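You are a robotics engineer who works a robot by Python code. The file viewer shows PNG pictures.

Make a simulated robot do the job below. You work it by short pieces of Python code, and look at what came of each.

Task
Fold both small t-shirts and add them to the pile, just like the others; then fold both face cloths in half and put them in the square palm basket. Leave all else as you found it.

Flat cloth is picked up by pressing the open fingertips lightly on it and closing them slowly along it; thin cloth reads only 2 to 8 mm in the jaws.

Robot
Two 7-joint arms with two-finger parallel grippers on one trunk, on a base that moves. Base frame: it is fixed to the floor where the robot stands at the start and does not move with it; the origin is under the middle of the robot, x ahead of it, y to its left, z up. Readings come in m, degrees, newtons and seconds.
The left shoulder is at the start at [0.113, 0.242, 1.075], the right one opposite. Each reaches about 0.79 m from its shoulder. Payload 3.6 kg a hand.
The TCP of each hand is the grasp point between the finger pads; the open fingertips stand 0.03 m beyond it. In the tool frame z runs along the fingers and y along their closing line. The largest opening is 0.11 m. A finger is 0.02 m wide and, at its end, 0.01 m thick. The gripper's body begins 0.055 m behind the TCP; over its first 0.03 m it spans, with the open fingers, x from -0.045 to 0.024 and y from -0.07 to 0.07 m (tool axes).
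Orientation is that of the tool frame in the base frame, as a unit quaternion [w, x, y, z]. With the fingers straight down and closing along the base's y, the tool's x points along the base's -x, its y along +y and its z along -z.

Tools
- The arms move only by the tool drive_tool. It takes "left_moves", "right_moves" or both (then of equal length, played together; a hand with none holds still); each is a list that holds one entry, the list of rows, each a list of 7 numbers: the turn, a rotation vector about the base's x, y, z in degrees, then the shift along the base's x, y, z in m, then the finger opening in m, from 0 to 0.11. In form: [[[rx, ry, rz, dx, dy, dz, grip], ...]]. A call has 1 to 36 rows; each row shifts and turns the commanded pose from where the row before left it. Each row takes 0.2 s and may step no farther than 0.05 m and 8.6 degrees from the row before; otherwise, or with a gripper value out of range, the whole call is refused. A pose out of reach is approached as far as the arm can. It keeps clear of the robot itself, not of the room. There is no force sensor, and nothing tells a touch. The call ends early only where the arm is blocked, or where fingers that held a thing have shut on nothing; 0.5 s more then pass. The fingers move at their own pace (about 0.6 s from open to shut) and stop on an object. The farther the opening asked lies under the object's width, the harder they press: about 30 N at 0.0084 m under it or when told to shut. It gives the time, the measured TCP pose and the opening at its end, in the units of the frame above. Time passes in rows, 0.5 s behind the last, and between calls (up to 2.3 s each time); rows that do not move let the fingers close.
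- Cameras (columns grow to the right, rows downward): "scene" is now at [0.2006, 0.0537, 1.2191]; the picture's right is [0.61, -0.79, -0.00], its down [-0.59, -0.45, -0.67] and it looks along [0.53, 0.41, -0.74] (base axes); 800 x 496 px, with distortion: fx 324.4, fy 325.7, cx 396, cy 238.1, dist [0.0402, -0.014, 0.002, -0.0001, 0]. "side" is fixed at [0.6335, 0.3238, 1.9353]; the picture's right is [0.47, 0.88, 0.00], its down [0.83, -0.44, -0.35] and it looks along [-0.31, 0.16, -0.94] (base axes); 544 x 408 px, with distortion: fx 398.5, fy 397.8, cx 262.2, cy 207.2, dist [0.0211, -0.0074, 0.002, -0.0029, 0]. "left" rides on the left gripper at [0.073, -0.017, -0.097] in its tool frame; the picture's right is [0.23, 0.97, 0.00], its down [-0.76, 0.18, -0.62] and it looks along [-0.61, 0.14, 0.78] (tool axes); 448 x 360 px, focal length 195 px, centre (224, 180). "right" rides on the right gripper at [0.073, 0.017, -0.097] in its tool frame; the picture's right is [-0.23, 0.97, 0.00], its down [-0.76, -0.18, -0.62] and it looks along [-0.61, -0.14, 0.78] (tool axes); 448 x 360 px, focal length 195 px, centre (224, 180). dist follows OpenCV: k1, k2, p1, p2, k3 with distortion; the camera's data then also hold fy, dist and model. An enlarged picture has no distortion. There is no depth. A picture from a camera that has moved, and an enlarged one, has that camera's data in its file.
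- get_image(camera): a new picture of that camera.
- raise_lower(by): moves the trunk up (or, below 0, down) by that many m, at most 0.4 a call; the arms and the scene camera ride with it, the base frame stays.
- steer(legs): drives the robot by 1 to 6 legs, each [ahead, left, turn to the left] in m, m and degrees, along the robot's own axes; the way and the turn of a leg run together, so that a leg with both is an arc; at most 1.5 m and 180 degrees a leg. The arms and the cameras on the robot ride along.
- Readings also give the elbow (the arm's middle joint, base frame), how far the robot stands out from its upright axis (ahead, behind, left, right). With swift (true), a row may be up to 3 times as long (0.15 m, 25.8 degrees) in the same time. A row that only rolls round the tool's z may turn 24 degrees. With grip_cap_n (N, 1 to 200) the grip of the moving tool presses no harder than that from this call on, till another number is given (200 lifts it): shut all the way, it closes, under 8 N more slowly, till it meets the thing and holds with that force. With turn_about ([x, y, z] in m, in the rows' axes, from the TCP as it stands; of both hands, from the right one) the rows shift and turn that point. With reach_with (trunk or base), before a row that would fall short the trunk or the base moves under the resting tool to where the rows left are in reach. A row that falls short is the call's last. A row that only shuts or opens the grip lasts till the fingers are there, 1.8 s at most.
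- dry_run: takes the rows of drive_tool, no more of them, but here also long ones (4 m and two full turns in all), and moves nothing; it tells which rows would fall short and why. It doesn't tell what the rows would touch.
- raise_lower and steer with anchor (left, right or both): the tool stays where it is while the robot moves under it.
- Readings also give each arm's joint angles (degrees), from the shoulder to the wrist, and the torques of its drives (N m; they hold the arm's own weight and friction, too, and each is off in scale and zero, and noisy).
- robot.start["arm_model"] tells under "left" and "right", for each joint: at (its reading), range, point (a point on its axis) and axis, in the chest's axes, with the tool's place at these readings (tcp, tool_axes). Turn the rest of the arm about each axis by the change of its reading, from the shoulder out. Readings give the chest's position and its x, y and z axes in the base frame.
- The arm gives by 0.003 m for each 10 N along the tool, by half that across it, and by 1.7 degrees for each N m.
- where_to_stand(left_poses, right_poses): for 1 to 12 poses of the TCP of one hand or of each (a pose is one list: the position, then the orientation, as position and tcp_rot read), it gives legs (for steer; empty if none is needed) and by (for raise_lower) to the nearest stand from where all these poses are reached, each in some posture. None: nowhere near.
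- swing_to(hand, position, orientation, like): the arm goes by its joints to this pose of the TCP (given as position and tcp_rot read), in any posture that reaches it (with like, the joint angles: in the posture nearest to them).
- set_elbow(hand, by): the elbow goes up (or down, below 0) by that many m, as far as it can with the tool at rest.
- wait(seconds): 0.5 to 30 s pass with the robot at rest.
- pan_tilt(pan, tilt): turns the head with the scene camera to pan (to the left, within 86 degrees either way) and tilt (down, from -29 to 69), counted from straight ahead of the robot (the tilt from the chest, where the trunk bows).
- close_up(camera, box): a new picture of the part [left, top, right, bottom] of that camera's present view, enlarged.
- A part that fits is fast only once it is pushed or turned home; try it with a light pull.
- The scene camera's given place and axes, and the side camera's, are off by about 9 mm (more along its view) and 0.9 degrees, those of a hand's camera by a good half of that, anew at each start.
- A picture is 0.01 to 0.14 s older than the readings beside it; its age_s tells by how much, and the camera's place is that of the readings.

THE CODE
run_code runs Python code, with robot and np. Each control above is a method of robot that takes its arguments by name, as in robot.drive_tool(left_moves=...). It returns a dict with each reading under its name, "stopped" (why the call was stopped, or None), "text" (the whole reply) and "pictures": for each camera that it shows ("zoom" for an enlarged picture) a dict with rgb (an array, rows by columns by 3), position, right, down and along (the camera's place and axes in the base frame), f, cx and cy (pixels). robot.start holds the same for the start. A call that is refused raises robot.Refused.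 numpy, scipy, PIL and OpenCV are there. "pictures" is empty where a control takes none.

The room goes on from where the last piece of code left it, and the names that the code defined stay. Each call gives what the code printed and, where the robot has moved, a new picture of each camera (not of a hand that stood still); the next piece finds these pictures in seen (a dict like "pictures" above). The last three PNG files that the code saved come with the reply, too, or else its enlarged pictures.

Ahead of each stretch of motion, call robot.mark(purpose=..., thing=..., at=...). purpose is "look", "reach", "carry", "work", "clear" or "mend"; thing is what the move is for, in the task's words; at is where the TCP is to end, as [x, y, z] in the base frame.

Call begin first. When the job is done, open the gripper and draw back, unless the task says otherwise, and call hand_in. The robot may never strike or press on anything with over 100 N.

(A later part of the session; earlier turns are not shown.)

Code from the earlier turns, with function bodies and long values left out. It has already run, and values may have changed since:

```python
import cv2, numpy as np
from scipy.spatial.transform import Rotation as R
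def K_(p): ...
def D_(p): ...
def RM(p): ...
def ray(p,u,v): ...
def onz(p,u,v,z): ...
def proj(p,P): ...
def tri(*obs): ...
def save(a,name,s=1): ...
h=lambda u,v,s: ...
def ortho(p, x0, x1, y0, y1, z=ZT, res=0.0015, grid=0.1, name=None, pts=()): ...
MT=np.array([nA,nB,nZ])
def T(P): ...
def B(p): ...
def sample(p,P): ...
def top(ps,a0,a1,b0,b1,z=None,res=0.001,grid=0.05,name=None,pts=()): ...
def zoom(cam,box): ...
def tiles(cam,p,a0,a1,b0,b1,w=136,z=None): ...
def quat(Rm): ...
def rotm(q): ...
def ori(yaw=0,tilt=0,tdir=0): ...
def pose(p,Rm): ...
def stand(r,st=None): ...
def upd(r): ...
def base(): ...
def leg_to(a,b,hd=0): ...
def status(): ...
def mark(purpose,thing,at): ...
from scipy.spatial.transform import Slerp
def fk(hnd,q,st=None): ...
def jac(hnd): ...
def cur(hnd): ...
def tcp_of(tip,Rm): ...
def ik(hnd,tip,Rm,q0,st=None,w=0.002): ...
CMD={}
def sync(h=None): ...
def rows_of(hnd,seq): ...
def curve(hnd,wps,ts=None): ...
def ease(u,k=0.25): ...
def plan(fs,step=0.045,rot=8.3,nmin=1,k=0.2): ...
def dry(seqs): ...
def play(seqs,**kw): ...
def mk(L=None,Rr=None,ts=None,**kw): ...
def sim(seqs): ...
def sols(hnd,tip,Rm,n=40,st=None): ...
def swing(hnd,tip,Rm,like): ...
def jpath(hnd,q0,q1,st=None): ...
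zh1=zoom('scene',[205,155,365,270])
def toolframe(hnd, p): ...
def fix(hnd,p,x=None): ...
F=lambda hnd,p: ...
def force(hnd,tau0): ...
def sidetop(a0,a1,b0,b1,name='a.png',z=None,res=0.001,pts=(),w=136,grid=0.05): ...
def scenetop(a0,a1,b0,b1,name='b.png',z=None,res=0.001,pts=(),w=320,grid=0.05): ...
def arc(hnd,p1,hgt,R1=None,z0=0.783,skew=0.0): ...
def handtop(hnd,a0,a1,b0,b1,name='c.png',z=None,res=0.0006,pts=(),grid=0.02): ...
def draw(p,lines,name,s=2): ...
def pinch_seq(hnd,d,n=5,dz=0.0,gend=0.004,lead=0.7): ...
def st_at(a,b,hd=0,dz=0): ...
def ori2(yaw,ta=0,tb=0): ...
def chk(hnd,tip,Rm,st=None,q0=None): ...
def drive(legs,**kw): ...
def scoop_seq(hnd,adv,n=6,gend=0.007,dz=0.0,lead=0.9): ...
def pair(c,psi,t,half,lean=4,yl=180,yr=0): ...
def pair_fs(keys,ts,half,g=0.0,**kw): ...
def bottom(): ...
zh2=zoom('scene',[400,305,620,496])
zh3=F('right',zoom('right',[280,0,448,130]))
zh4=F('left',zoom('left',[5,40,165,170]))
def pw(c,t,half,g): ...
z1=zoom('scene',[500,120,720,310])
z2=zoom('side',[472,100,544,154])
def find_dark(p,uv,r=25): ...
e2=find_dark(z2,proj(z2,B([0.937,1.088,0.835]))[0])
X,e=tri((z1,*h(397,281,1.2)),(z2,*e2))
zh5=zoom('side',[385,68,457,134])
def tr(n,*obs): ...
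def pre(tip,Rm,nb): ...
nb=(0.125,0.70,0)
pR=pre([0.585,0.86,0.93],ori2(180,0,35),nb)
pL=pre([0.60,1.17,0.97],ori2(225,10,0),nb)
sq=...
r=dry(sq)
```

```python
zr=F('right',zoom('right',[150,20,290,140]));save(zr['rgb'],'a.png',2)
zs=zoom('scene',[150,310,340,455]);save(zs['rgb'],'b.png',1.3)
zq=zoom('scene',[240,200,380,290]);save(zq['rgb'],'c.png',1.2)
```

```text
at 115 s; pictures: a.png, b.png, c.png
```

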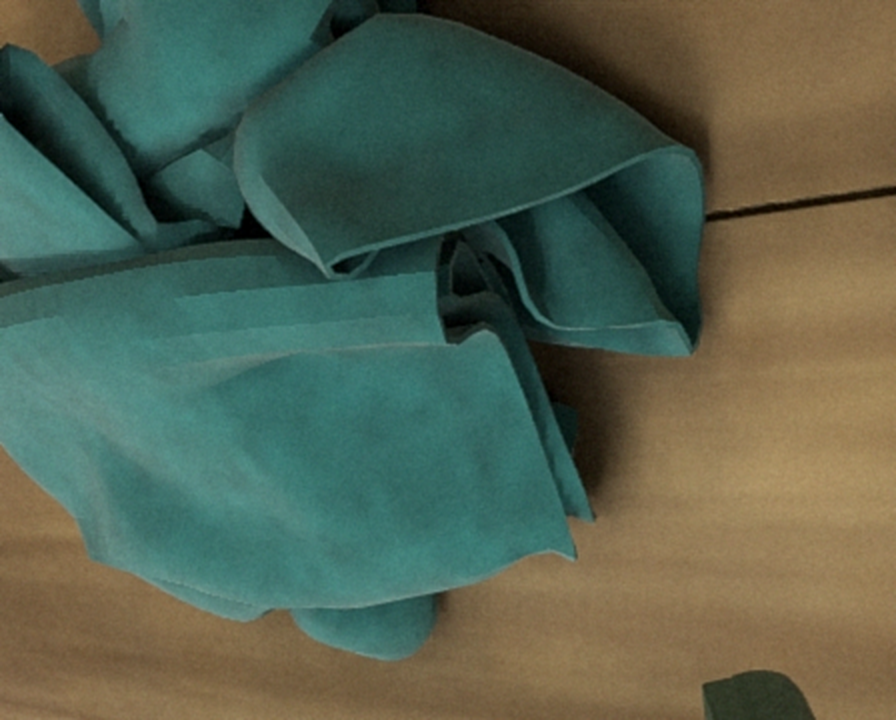

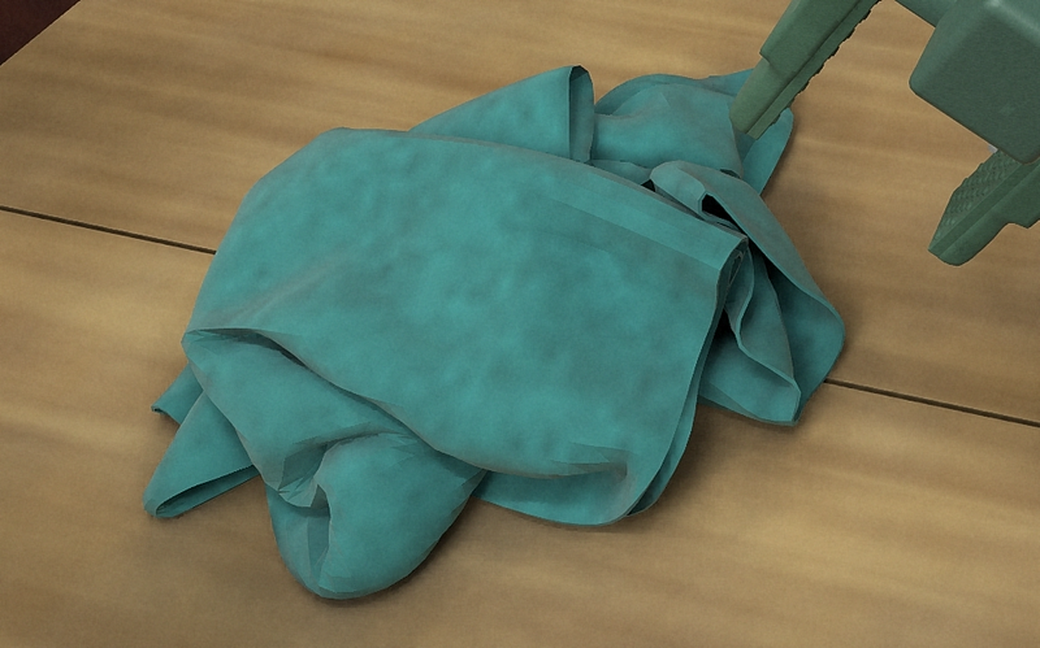

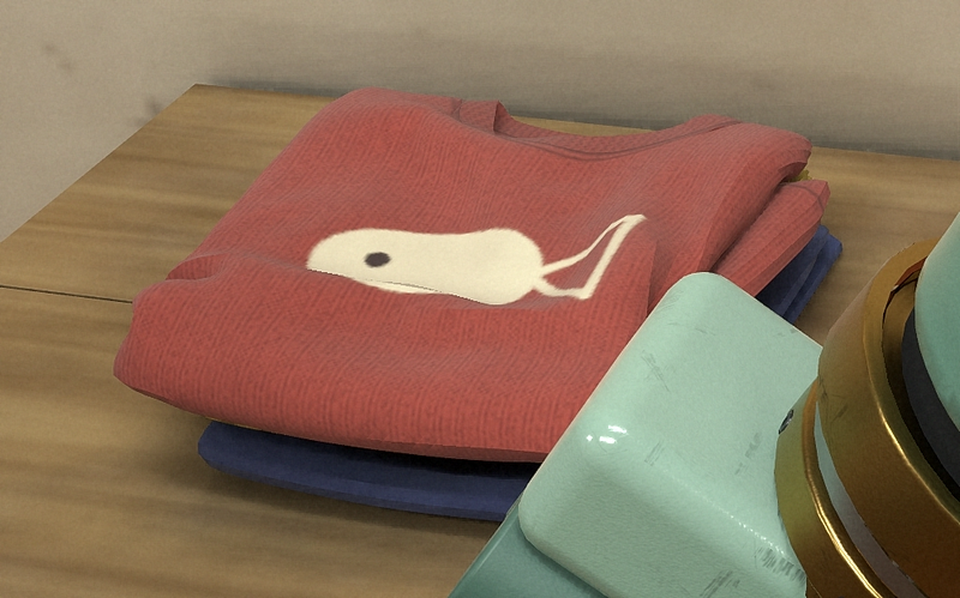

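```python
zr0=zr
tr('roll far top',(zr,*h(437,272,2)),(zs,*h(746,240,1.3)))
tr('roll near top',(zr,*h(443,343,2)),(zs,*h(720,272,1.3)))
tr('lobe tip',(zr,*h(693,354,2)),(zs,*h(794,424,1.3)))
tr('lobe inner corner',(zr,*h(680,322,2)),(zs,*h(798,386,1.3)))
tr('lobe inner bend',(zr,*h(535,318,2)),(zs,*h(741,340,1.3)))
tr('lobe top',(zr,*h(330,268,2)),(zs,*h(705,196,1.3)))
edge=[(714,300),(700,360),(685,410),(665,455),(640,495)]
for uv in[(493,332),(520,385),(545,460),(575,557)]:
    best=min((tri((zr,*h(*uv,2)),(zs,*h(*(np.array(edge[i])*(1-s)+np.array(edge[i+1])*s),1.3))) for i in range(4) for s in np.linspace(0,1,8)),key=lambda x:x[1][0])
    print(uv,T(best[0]).round(3),best[1],[T(onz(zr,*h(*uv,2),z)).round(3) for z in(0.80,0.82)])
```

```text
roll far top [0.627 0.92  0.84 ] [0.0002, 0.0002]
roll near top [0.615 0.924 0.839] [0.0002, 0.0002]
lobe tip [0.598 0.898 0.794] [0.0006, 0.0006]
lobe inner corner [0.605 0.898 0.801] [0.0009, 0.0009]
lobe inner bend [0.611 0.92  0.812] [0.0014, 0.0014]
lobe top [0.632 0.935 0.851] [0.0002, 0.0002]
(493, 332) [0.611 0.93  0.816] [0.0, 0.0] [array([0.607, 0.941, 0.8  ]), array([0.612, 0.926, 0.82 ])]
(520, 385) [0.6   0.927 0.814] [0.0002, 0.0002] [array([0.596, 0.937, 0.8  ]), array([0.602, 0.922, 0.82 ])]
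(545, 460) [0.585 0.924 0.815] [0.0001, 0.0001] [array([0.58 , 0.934, 0.8  ]), array([0.587, 0.92 , 0.82 ])]
(575, 557) [0.56  0.927 0.806] [0.0004, 0.0004] [array([0.558, 0.931, 0.8  ]), array([0.567, 0.917, 0.82 ])]
at 115 s; pictures: none, as the robot has not moved
```

```python
mark('reach','teal t-shirt, top edge',[0.58,0.915,0.833])
upd(robot.set_elbow(hand='right',by=0.12));status()
RR=ori2(180,0,50)
sq=mk(Rr=[([0.582,0.885,0.86],RR,0.06),([0.58,0.925,0.816],)],step=0.035)
r=dry(sq);sim(sq)
if 'every row' in r['text']:
    play(sq);status()
    zr=F('right',zoom('right',[110,30,330,206]));save(zr['rgb'],'a.png',2)
    zs=zoom('scene',[200,320,400,470]);save(zs['rgb'],'b.png',1.3)
```

```text
t 116.2 base [0.1278 0.6934 0.2   ] chest [0.2196 0.693  1.0812]
left tcp [0.5947 1.1661 0.9996] tip [0.5999 1.166  0.9701] z [ 0.17 -0.   -0.98] y [ 0.69 -0.71  0.12] gap 0.0508
   q [123.3, 83.9, -89.3, 104.9, -128.8, 121.9, 24.1] tau [8.28, -4.4, 6.92, -0.69, 0.16, -0.16, 0.11] elbow [0.297 1.242 1.096]
right tcp [0.5855 0.8394 0.9552] tip [0.5854 0.8566 0.9306] z [-0.    0.57 -0.82] y [-0.   -0.82 -0.57] gap 0.0512
   q [98.4, 5.4, -76.5, 95.6, 108.6, -81.0, -68.0] tau [19.36, -0.58, 6.21, 0.56, 0.08, 0.35, -0.05] elbow [0.55  0.45  1.047]
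6 rows: every row is in reach
right 3 [ 78.   6. -76.  95.  87. -61. -82.] 0.0 elbow [0.52 0.45 0.94]
right 5 [ 75.   1. -78.  88.  83. -58. -86.] 0.0 elbow [0.51 0.48 0.93]
right cmd [0.58  0.925 0.816] is [0.5794 0.9259 0.8157] gap 0.0587 tau [17.79, -5.48, 5.53, 2.8]
t 117.8 base [0.1278 0.6934 0.2   ] chest [0.2196 0.693  1.0811]
left tcp [0.595  1.166  0.9996] tip [0.6002 1.166  0.9701] z [ 0.17  0.   -0.98] y [ 0.7  -0.71  0.12] gap 0.0508
   q [123.3, 83.9, -89.3, 104.9, -128.8, 121.9, 24.1] tau [8.79, -3.61, 7.51, -0.8, 0.03, -0.09, 0.02] elbow [0.297 1.242 1.096]
right tcp [0.5795 0.9029 0.835 ] tip [0.5794 0.9259 0.8157] z [-0.    0.77 -0.64] y [ 0.   -0.64 -0.77] gap 0.0587
   q [74.9, 0.4, -77.5, 87.7, 83.4, -58.7, -85.7] tau [17.79, -5.48, 5.53, 2.8, -0.01, 0.48, 0.03] elbow [0.512 0.477 0.925]
at 118 s; pictures: scene, right, side, a.png, b.png
```

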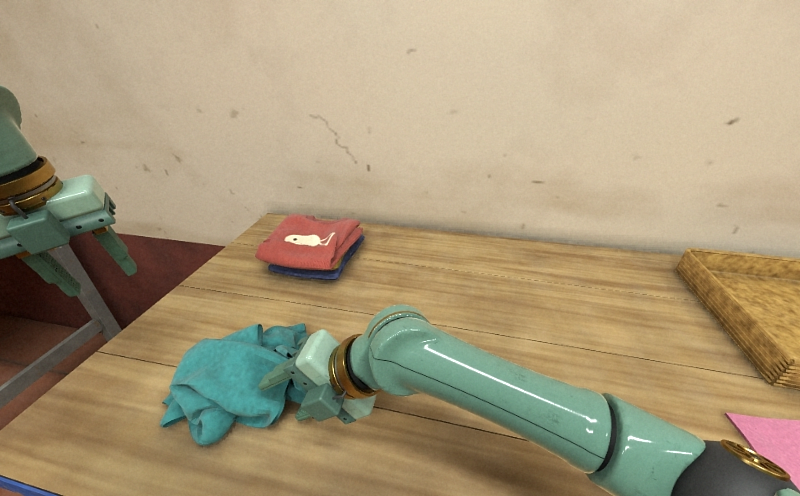

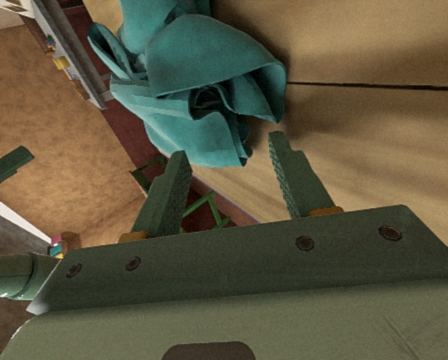

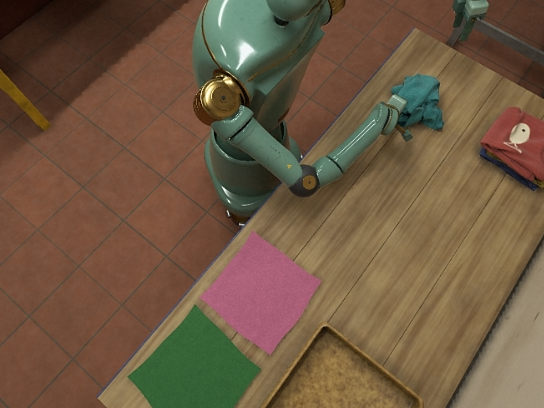

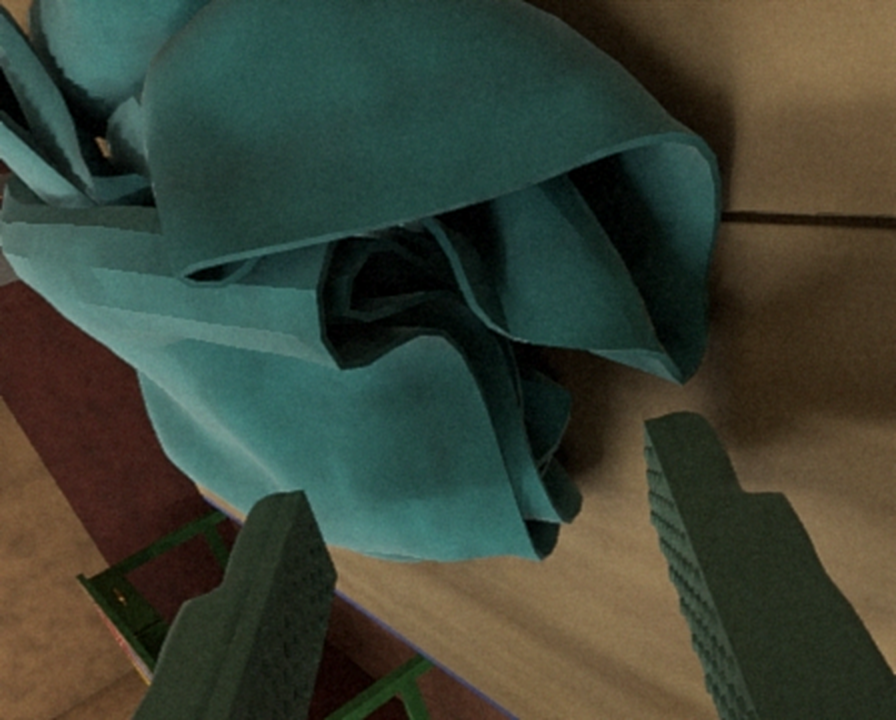

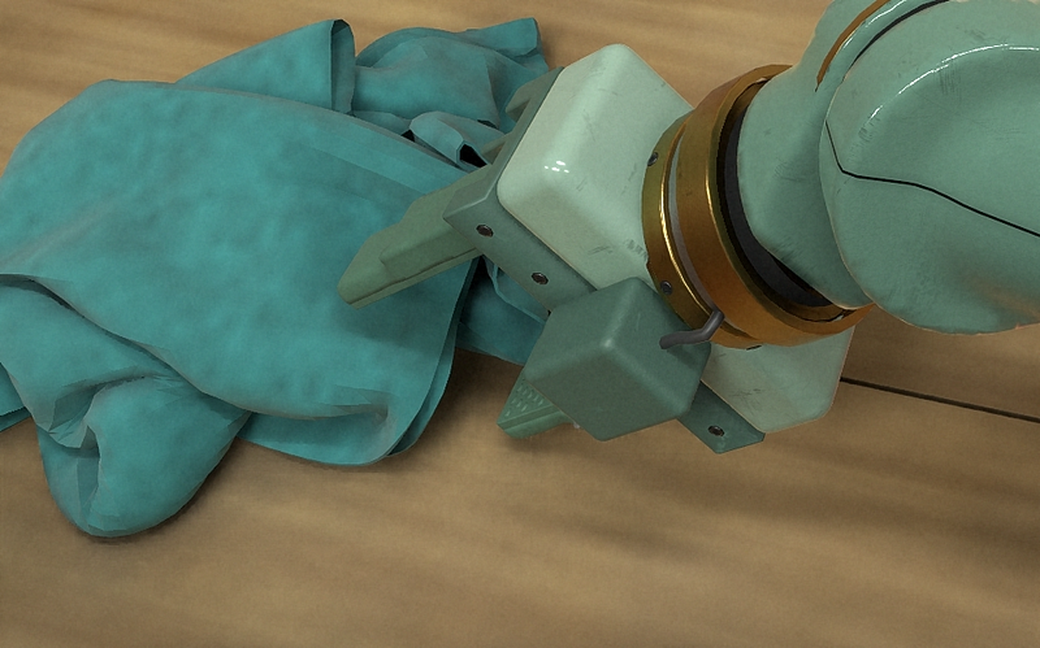

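```python
mark('reach','teal t-shirt, top edge',[0.58,0.941,0.83])
sq=mk(Rr=[([0.58,0.935,0.8125],),([0.58,0.968,0.8125],)],step=0.012)
play(sq)
save(zoom('right',[110,30,330,206])['rgb'],'a.png',1.6)
mark('work','teal t-shirt, pinch its edge',[0.58,0.93,0.815])
play({'right':scoop_seq('right',[0,0.004],dz=0.007,n=5,gend=0.005)})
save(zoom('right',[110,30,330,206])['rgb'],'b.png',1.6)
```

```text
right cmd [0.58   0.968  0.8125] is [0.5799 0.9685 0.8127] gap 0.0587 tau [18.33, -5.72, 5.51, 2.87]
right cmd [0.58   0.9543 0.7984] is [0.5799 0.9545 0.7982] gap 0.005 tau [17.52, -6.75, 5.21, 2.76]
at 121 s; pictures: scene, right, side, a.png, b.png
```

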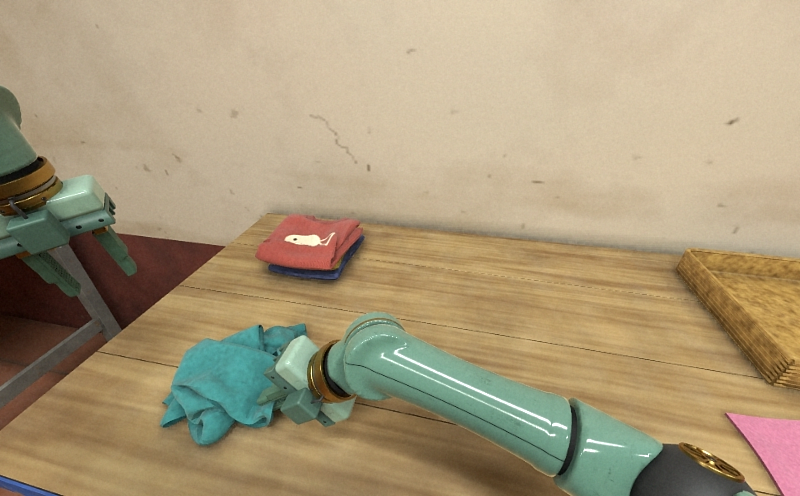

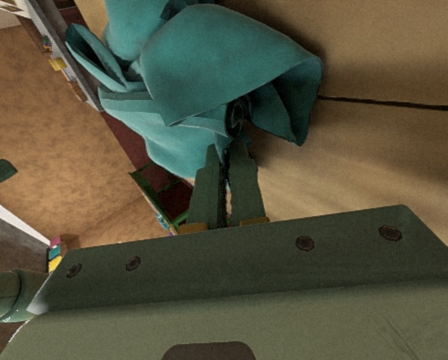

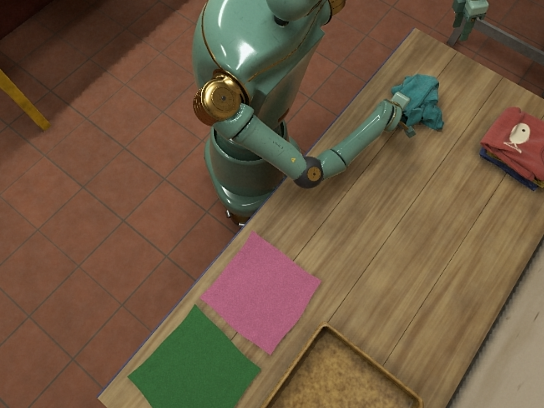

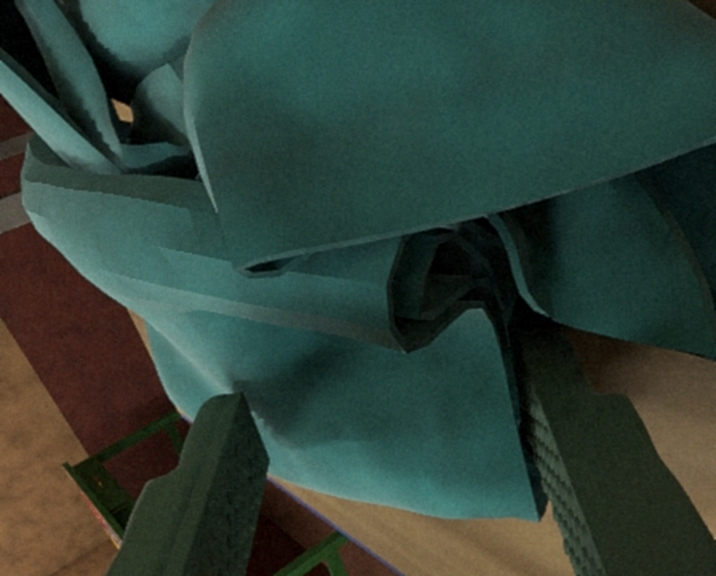

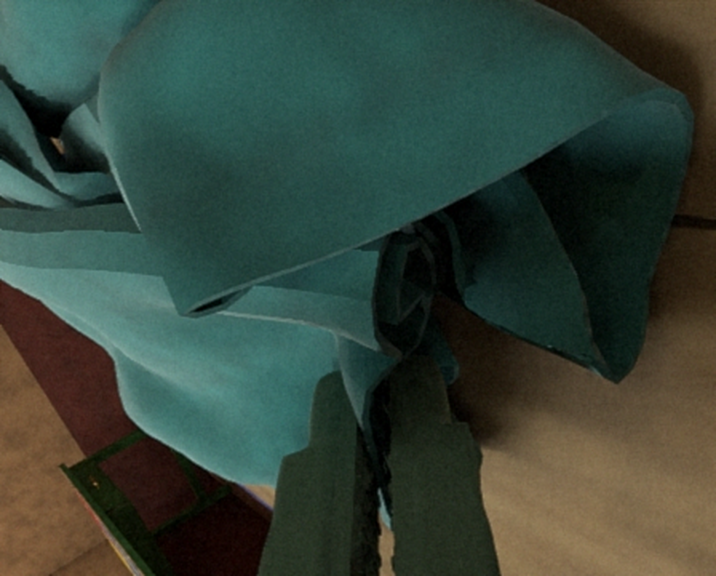

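```python
def yawed(psi,Rm): return R.from_euler('z',psi,degrees=True).as_matrix()@Rm
sq=mk(Rr=[([0.60,0.94,0.90],ori2(180,0,50)),([0.67,0.86,1.08],yawed(-20,ori2(180,0,55))),([0.72,0.74,1.26],yawed(-45,ori2(180,0,62))),([0.73,0.70,1.34],yawed(-55,ori2(180,0,66)))],step=0.048)
r=dry(sq)
if 'every row' in r['text']:
    mark('work','teal t-shirt, let it hang out',[0.71,0.685,1.35])
    play(sq);upd(robot.pan_tilt(pan=8,tilt=18));status()
    save(zoom('side',[280,90,520,300])['rgb'],'a.png',1.8)
```

```text
17 rows: every row is in reach
right cmd [0.73 0.7  1.34] is [0.7311 0.7001 1.3405] gap 0.0043 tau [18.62, 0.69, 4.72, -0.86]
t 126.6 base [0.1278 0.6934 0.2   ] chest [0.2197 0.693  1.0811]
left tcp [0.5949 1.1663 0.9995] tip [0.6001 1.1663 0.97  ] z [ 0.17  0.   -0.98] y [ 0.7  -0.71  0.12] gap 0.0508
   q [123.3, 83.9, -89.3, 104.9, -128.8, 121.9, 24.1] tau [8.65, -3.48, 7.12, -0.66, -0.01, -0.03, -0.01] elbow [0.297 1.242 1.096]
right tcp [0.7088 0.6844 1.3524] tip [0.7311 0.7002 1.3401] z [ 0.74  0.53 -0.41] y [-0.33 -0.24 -0.91] gap 0.0043
   q [132.9, 17.1, -58.6, 78.8, 102.3, -91.7, -30.3] tau [18.55, 1.56, 4.72, -1.08, -0.4, 0.32, 0.06] elbow [0.501 0.383 1.233]
at 127 s; pictures: scene, right, side, a.png
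```

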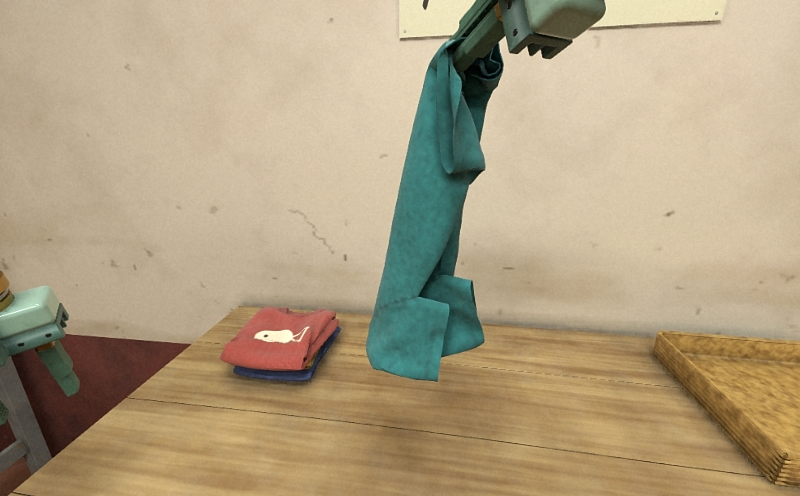

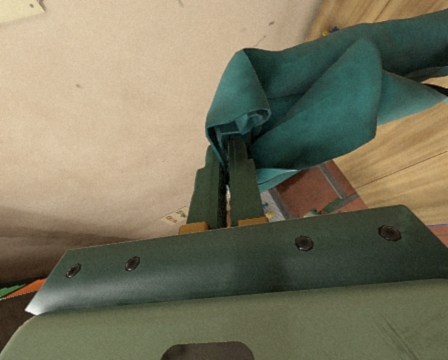

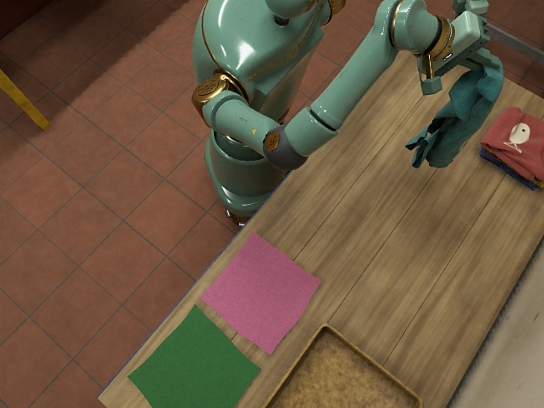

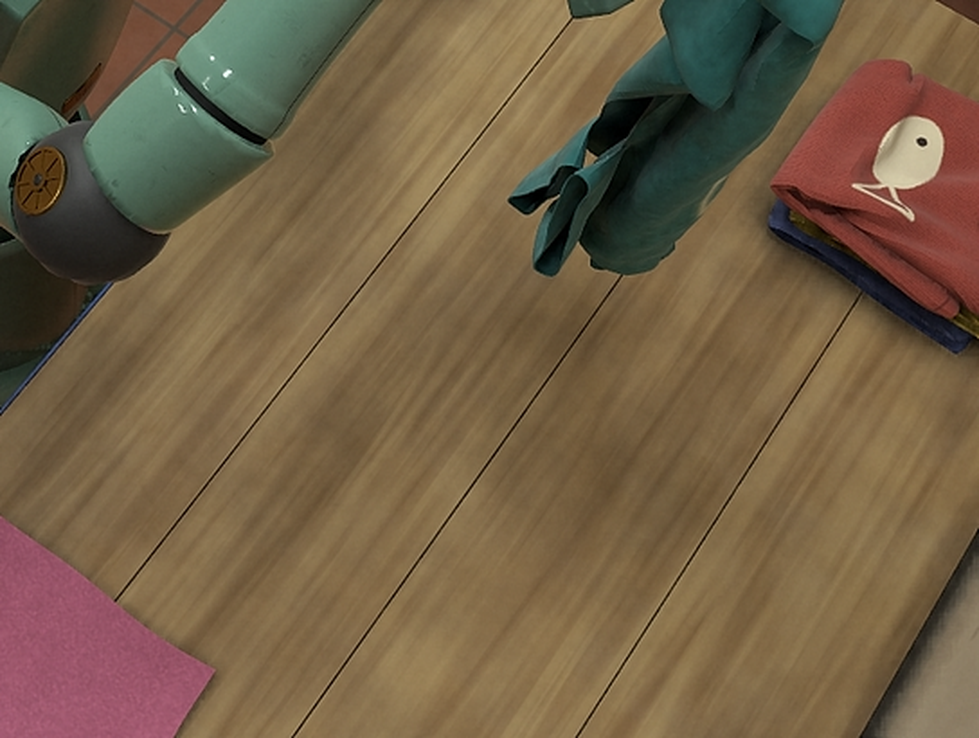

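```python
za=zoom('scene',[340,20,580,200]);save(za['rgb'],'a.png',1.5)
zb=zoom('scene',[320,220,560,400]);save(zb['rgb'],'b.png',1.4)
zc=zoom('side',[395,40,525,180]);save(zc['rgb'],'c.png',2)
```

```text
at 130 s; pictures: a.png, b.png, c.png
```

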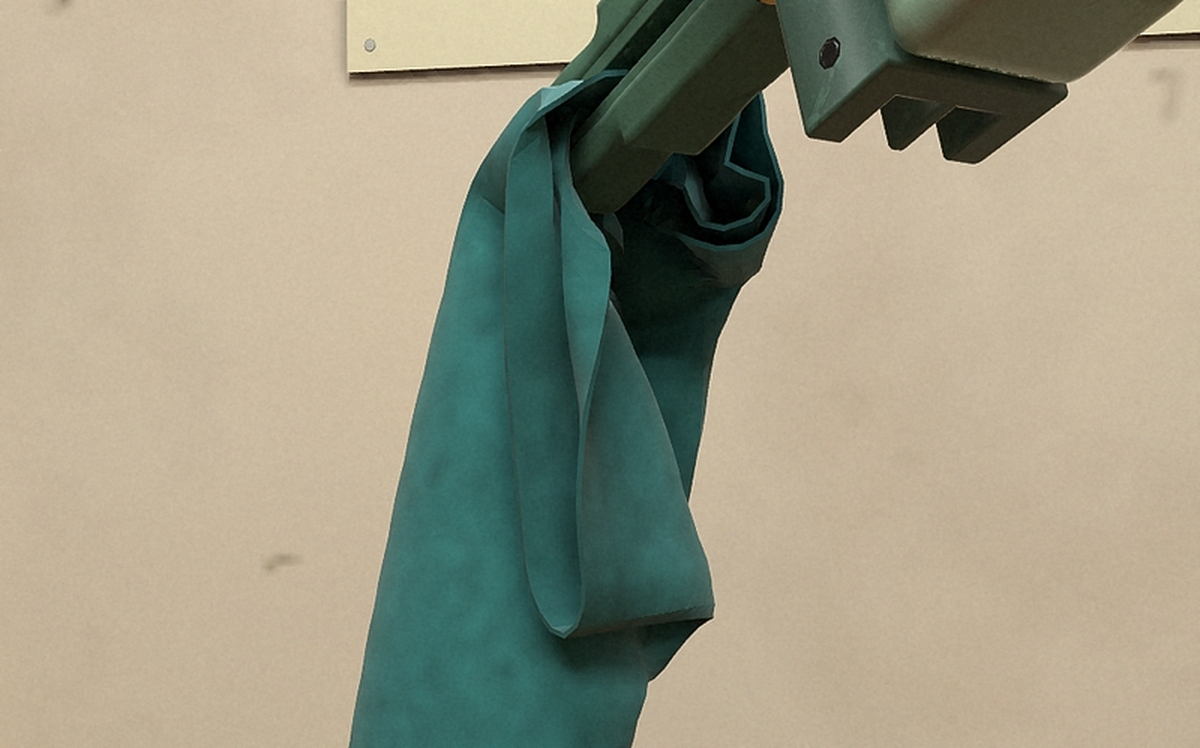

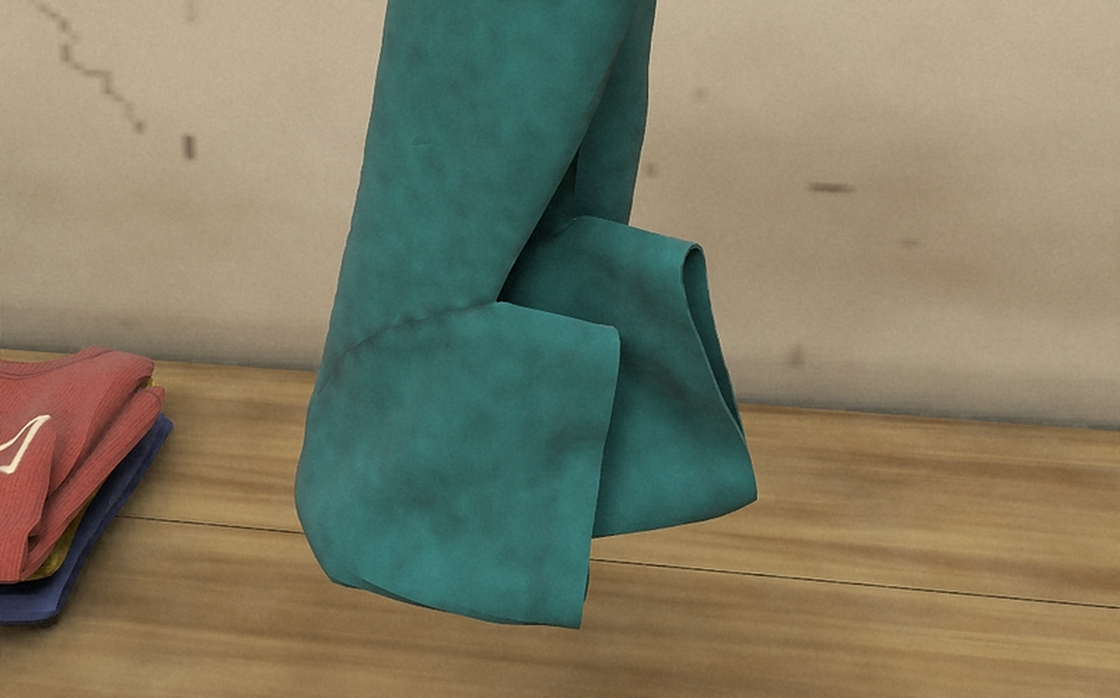

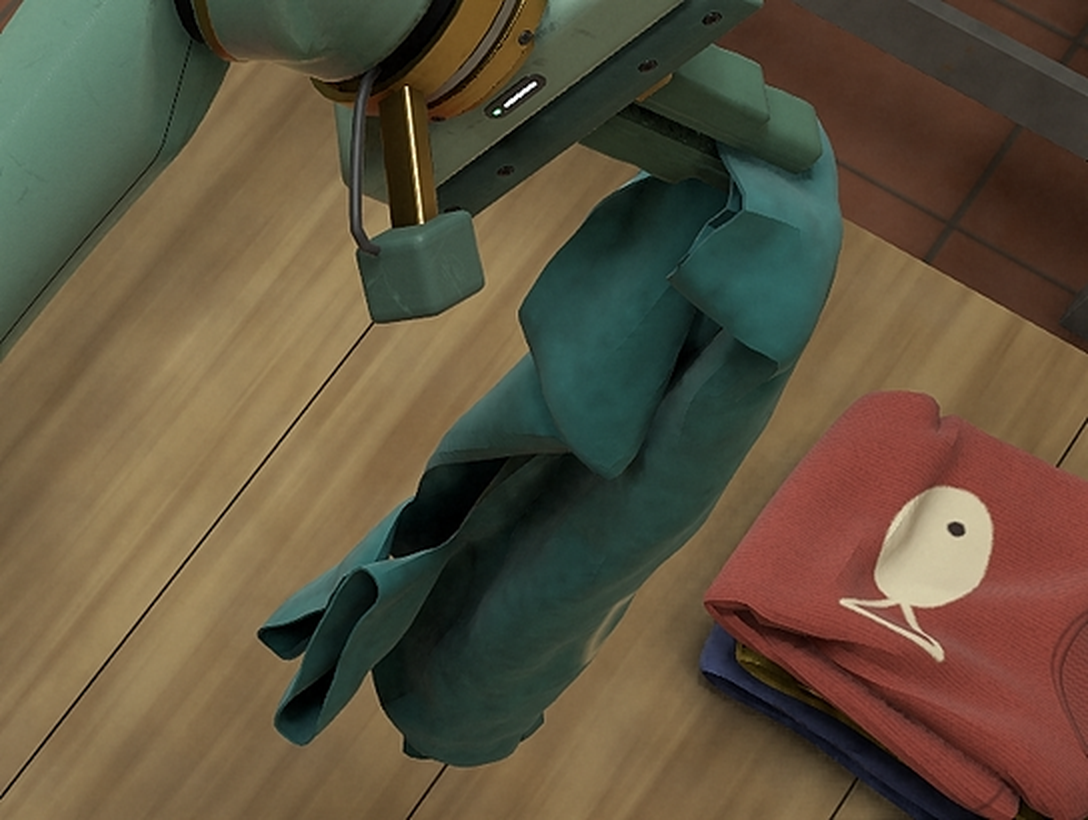

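```python
zd=F('right',zoom('right',[190,5,448,210]));save(zd['rgb'],'a.png',2.4)
save(zoom('scene',[410,30,520,190])['rgb'],'b.png',1.6)
```

```text
at 130 s; pictures: a.png, b.png
```

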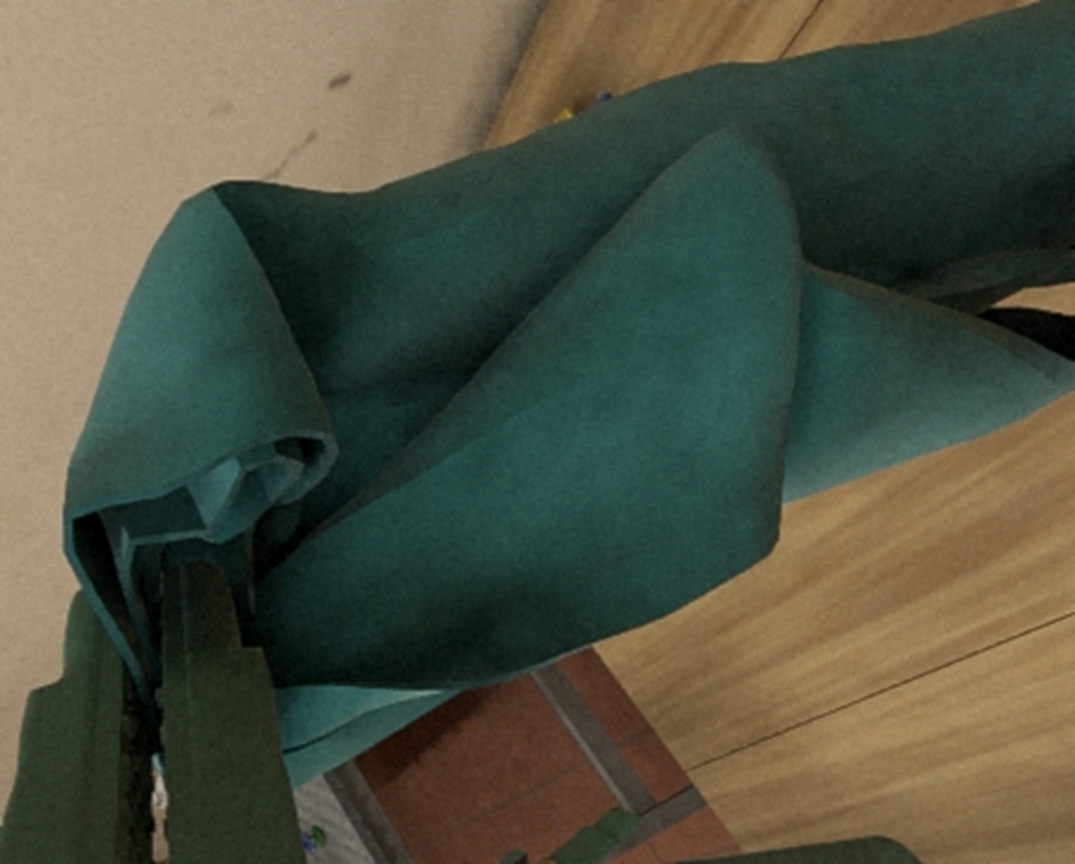

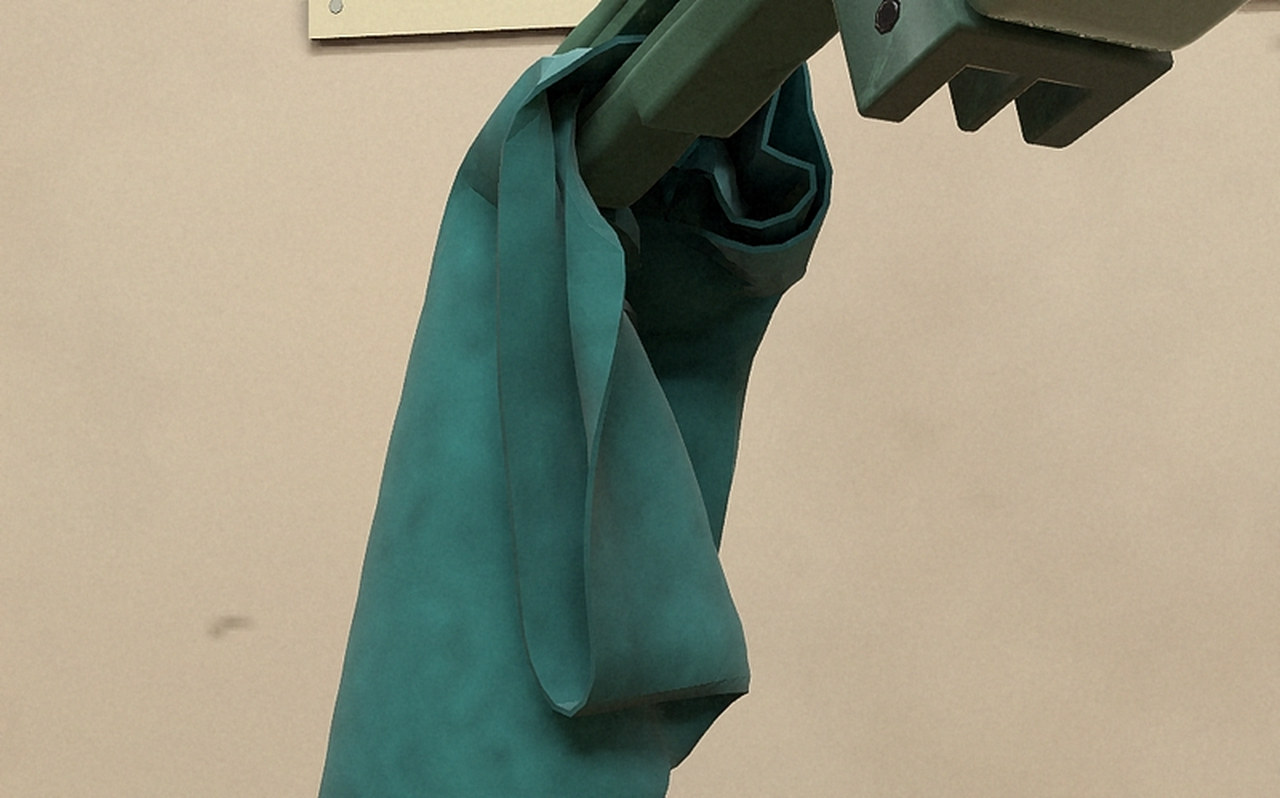

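```python
C1=tr('corner',(za,*h(565,635,1.5)),(zc,*h(522,315,2)),(zd,*h(778,540,2.4)))
tr('corner2',(za,*h(565,635,1.5)),(zd,*h(778,540,2.4)))
Sm=tr('seam bend',(za,*h(712,612,1.5)),(zc,*h(612,476,2)),(zd,*h(735,128,2.4)))
tr('near sleeve tip',(zb,*h(580,628,1.4)),(zc,*h(262,640,2)))
tr('far sleeve tip',(zb,*h(757,498,1.4)),(zc,*h(300,744,2)))
tr('roll',(za,*h(750,248,1.5)),(zc,*h(672,278,2)),(zd,*h(335,445,2.4)))
print('cam',T(za['position']))
for uv in[(585,450),(520,500)]:
    o,d=ray(za,*h(*uv,1.5));o=T(o);d=T(d);print(uv,o+d*(C1[0]-o[0])/d[0])
```

```text
corner [0.694 0.698 1.231] [0.0017, 0.0014, 0.0008]
corner2 [0.695 0.698 1.232] [0.0011, 0.0011]
seam bend [0.751 0.658 1.231] [0.0014, 0.0014, 0.001]
near sleeve tip [0.684 0.693 0.987] [0.0023, 0.0023]
far sleeve tip [0.724 0.639 1.013] [0.0001, 0.0001]
roll [0.726 0.66  1.319] [0.0006, 0.0017, 0.0012]
cam [0.3611 0.7077 1.2717]
(585, 450) [0.6942 0.6969 1.2738]
(520, 500) [0.6942 0.7111 1.2629]
at 130 s; pictures: none, as the robot has not moved
```

```python
def frame(zv,xv):
    z=np.array(zv,float);z/=np.linalg.norm(z);x=np.array(xv,float);x-=z*(x@z);x/=np.linalg.norm(x)
    return MT.T@np.array([x,np.cross(z,x),z]).T
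dv=np.array([0.80,-0.57,-0.17]);dv/=np.linalg.norm(dv)
RL=frame(dv,[0,0,1])
tg=np.array([0.696,0.701,1.244])
mid=Slerp([0,1],R.from_matrix([CMD['left'][1],RL]))(0.55).as_matrix()
sq=mk(L=[([0.62,0.92,1.17],mid,0.04),(tg-0.10*dv,RL),(tg-0.045*dv,RL)],ts=[8,14.5,16.5])
r=dry(sq);sim(sq)
if 'every row' in r['text']:
    mark('reach','teal t-shirt, free hem corner',tg)
    play(sq);status()
    save(zoom('left',[110,30,330,206])['rgb'],'a.png',2);save(zoom('scene',[340,20,580,200])['rgb'],'b.png',1.3)
```

```text
19 rows: every row is in reach
left 3 [ 128.   80.  -83.  116. -126.  120.   30.] 0.0 elbow [0.31 1.24 1.11]
left 7 [ 134.   68.  -72.  126. -123.  109.   39.] 0.0 elbow [0.36 1.21 1.15]
left 11 [ 134.   55.  -65.  129. -128.   94.   42.] 0.0 elbow [0.41 1.18 1.19]
left 15 [ 129.   45.  -64.  129. -139.   77.   42.] 0.0 elbow [0.45 1.14 1.18]
left 18 [ 126.   41.  -67.  124. -143.   74.   42.] 0.0 elbow [0.47 1.12 1.18]
left cmd [0.6599 0.7267 1.2517] is [0.6598 0.7271 1.2516] gap 0.0418 tau [11.68, -0.45, 6.49, -3.48]
t 133.8 base [0.1278 0.6934 0.2   ] chest [0.2197 0.6929 1.0809]
left tcp [0.6357 0.7442 1.2566] tip [0.6598 0.7271 1.2516] z [ 0.81 -0.57 -0.17] y [-0.58 -0.82  0.  ] gap 0.0418
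   q [126.5, 41.2, -67.5, 124.0, -143.1, 74.3, 42.1] tau [11.68, -0.45, 6.49, -3.48, -0.79, -0.51, 0.02] elbow [0.47  1.12  1.179]
right tcp [0.7087 0.6844 1.3525] tip [0.731  0.7002 1.3402] z [ 0.74  0.53 -0.41] y [-0.33 -0.24 -0.91] gap 0.0043
   q [133.0, 17.1, -58.6, 78.7, 102.3, -91.7, -30.3] tau [18.33, 0.94, 4.75, -1.33, -0.39, 0.26, 0.03] elbow [0.501 0.383 1.233]
at 134 s; pictures: scene, left, side, a.png, b.png
```

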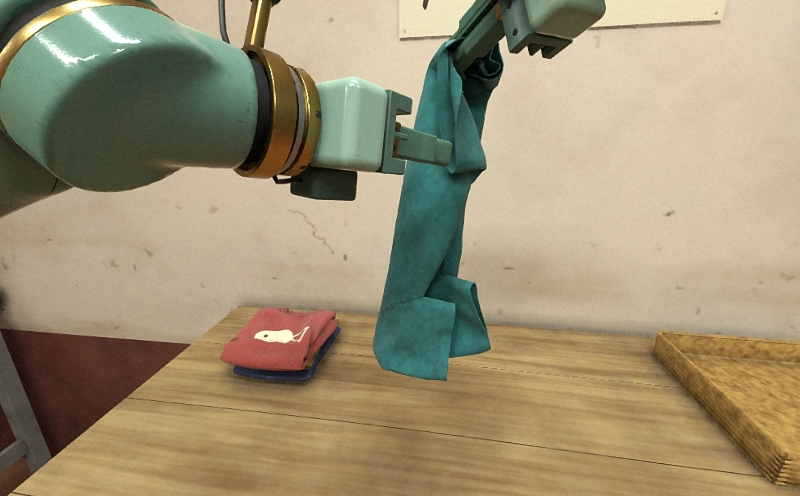

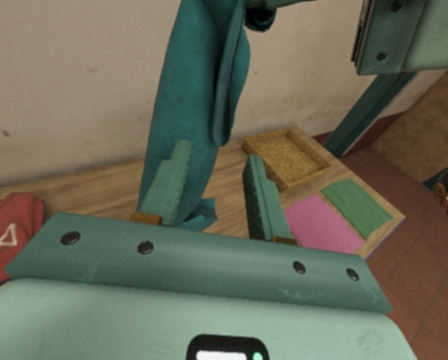

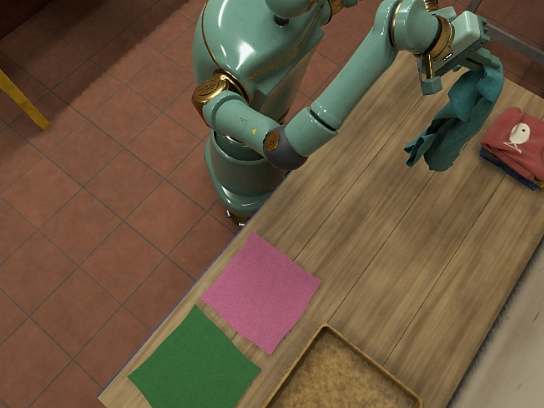

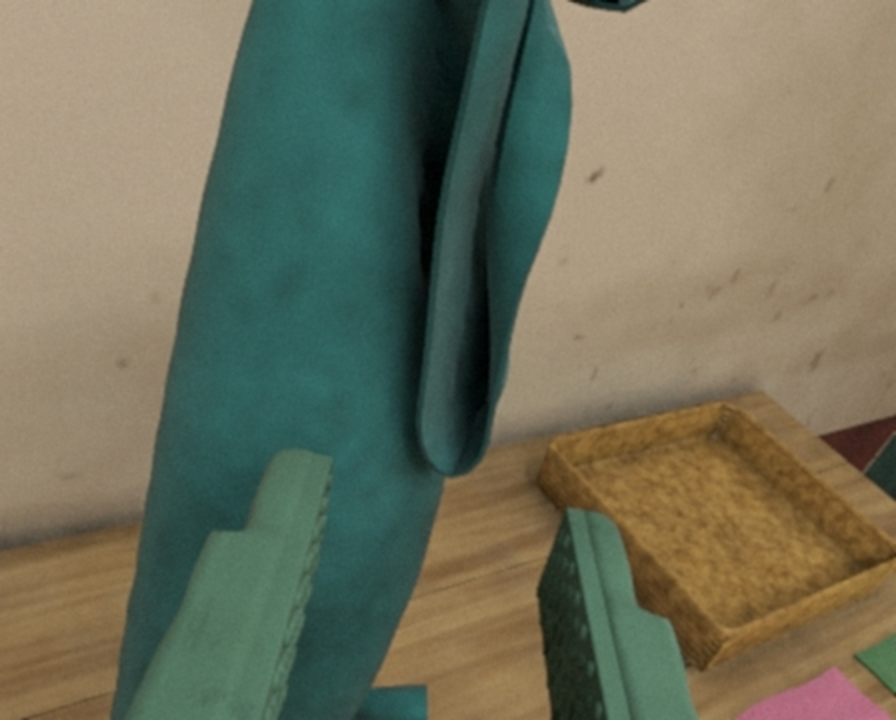

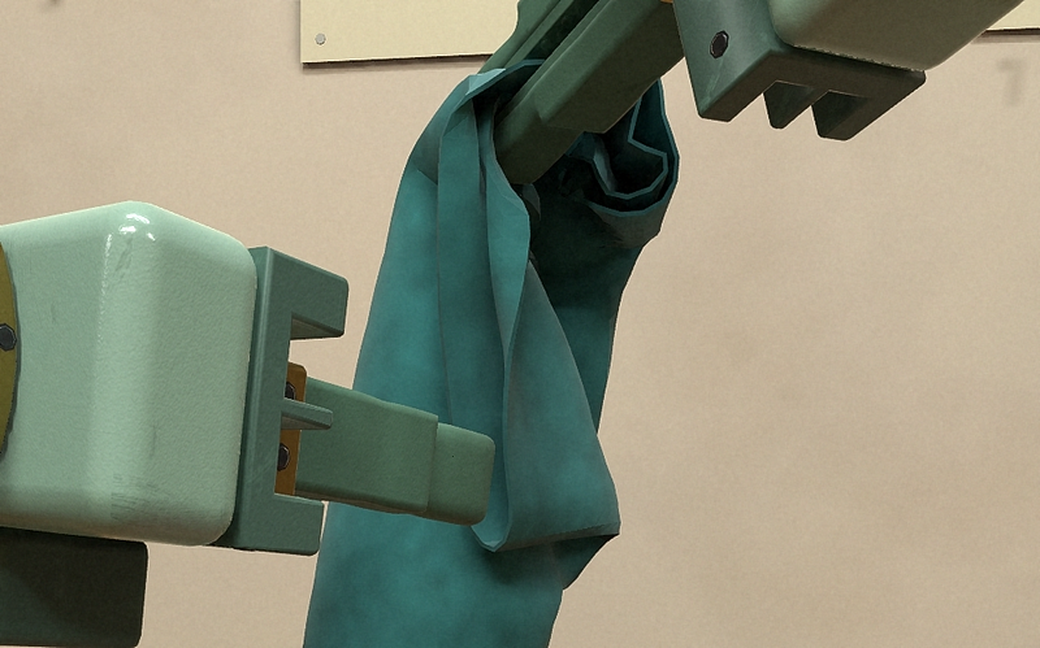

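```python
zl=F('left',zoom('left',[110,30,330,206]));zs=zoom('scene',[340,20,580,200])
C=tr('corner',(zl,*h(452,475,2)),(zs,*h(492,550,1.3)))
# put the corner on the left camera's ray, at the triangulated distance
o,d=ray(zl,*h(452,475,2));o=T(o);d=T(d);C=o+d*((C-o)@d);print(C,'in tool frame',(MT@RL).T@(C-CMD['left'][0]))
xv=(MT@RL)[:,0]
tg=C+0.018*dv+0.013*xv
sq=mk(L=[(tg-0.03*dv,RL,0.034),(tg,RL)],step=0.018)
play(sq)
save(zoom('left',[110,30,330,206])['rgb'],'a.png',1.6)
mark('work','teal t-shirt, pinch hem corner',tg)
play({'left':[(tg,RL,0.02),(tg,RL,0.0),(tg,RL,0.0)]})
save(zoom('left',[110,30,330,206])['rgb'],'b.png',1.6);save(zoom('scene',[340,20,580,200])['rgb'],'c.png',1.3)
```

```text
corner [0.693 0.699 1.232] [0.0008, 0.0008]
[0.6929 0.6998 1.2313] in tool frame [-0.0129  0.0028  0.0454]
left cmd [0.7091 0.6882 1.241 ] is [0.7089 0.6887 1.2405] gap 0.0329 tau [13.48, 0.7, 6.92, -2.4]
left cmd [0.7091 0.6882 1.241 ] is [0.7098 0.6886 1.2404] gap 0.0029 tau [14.14, -0.03, 7.43, -2.34]
at 141 s; pictures: scene, left, side, a.png, b.png, c.png
```

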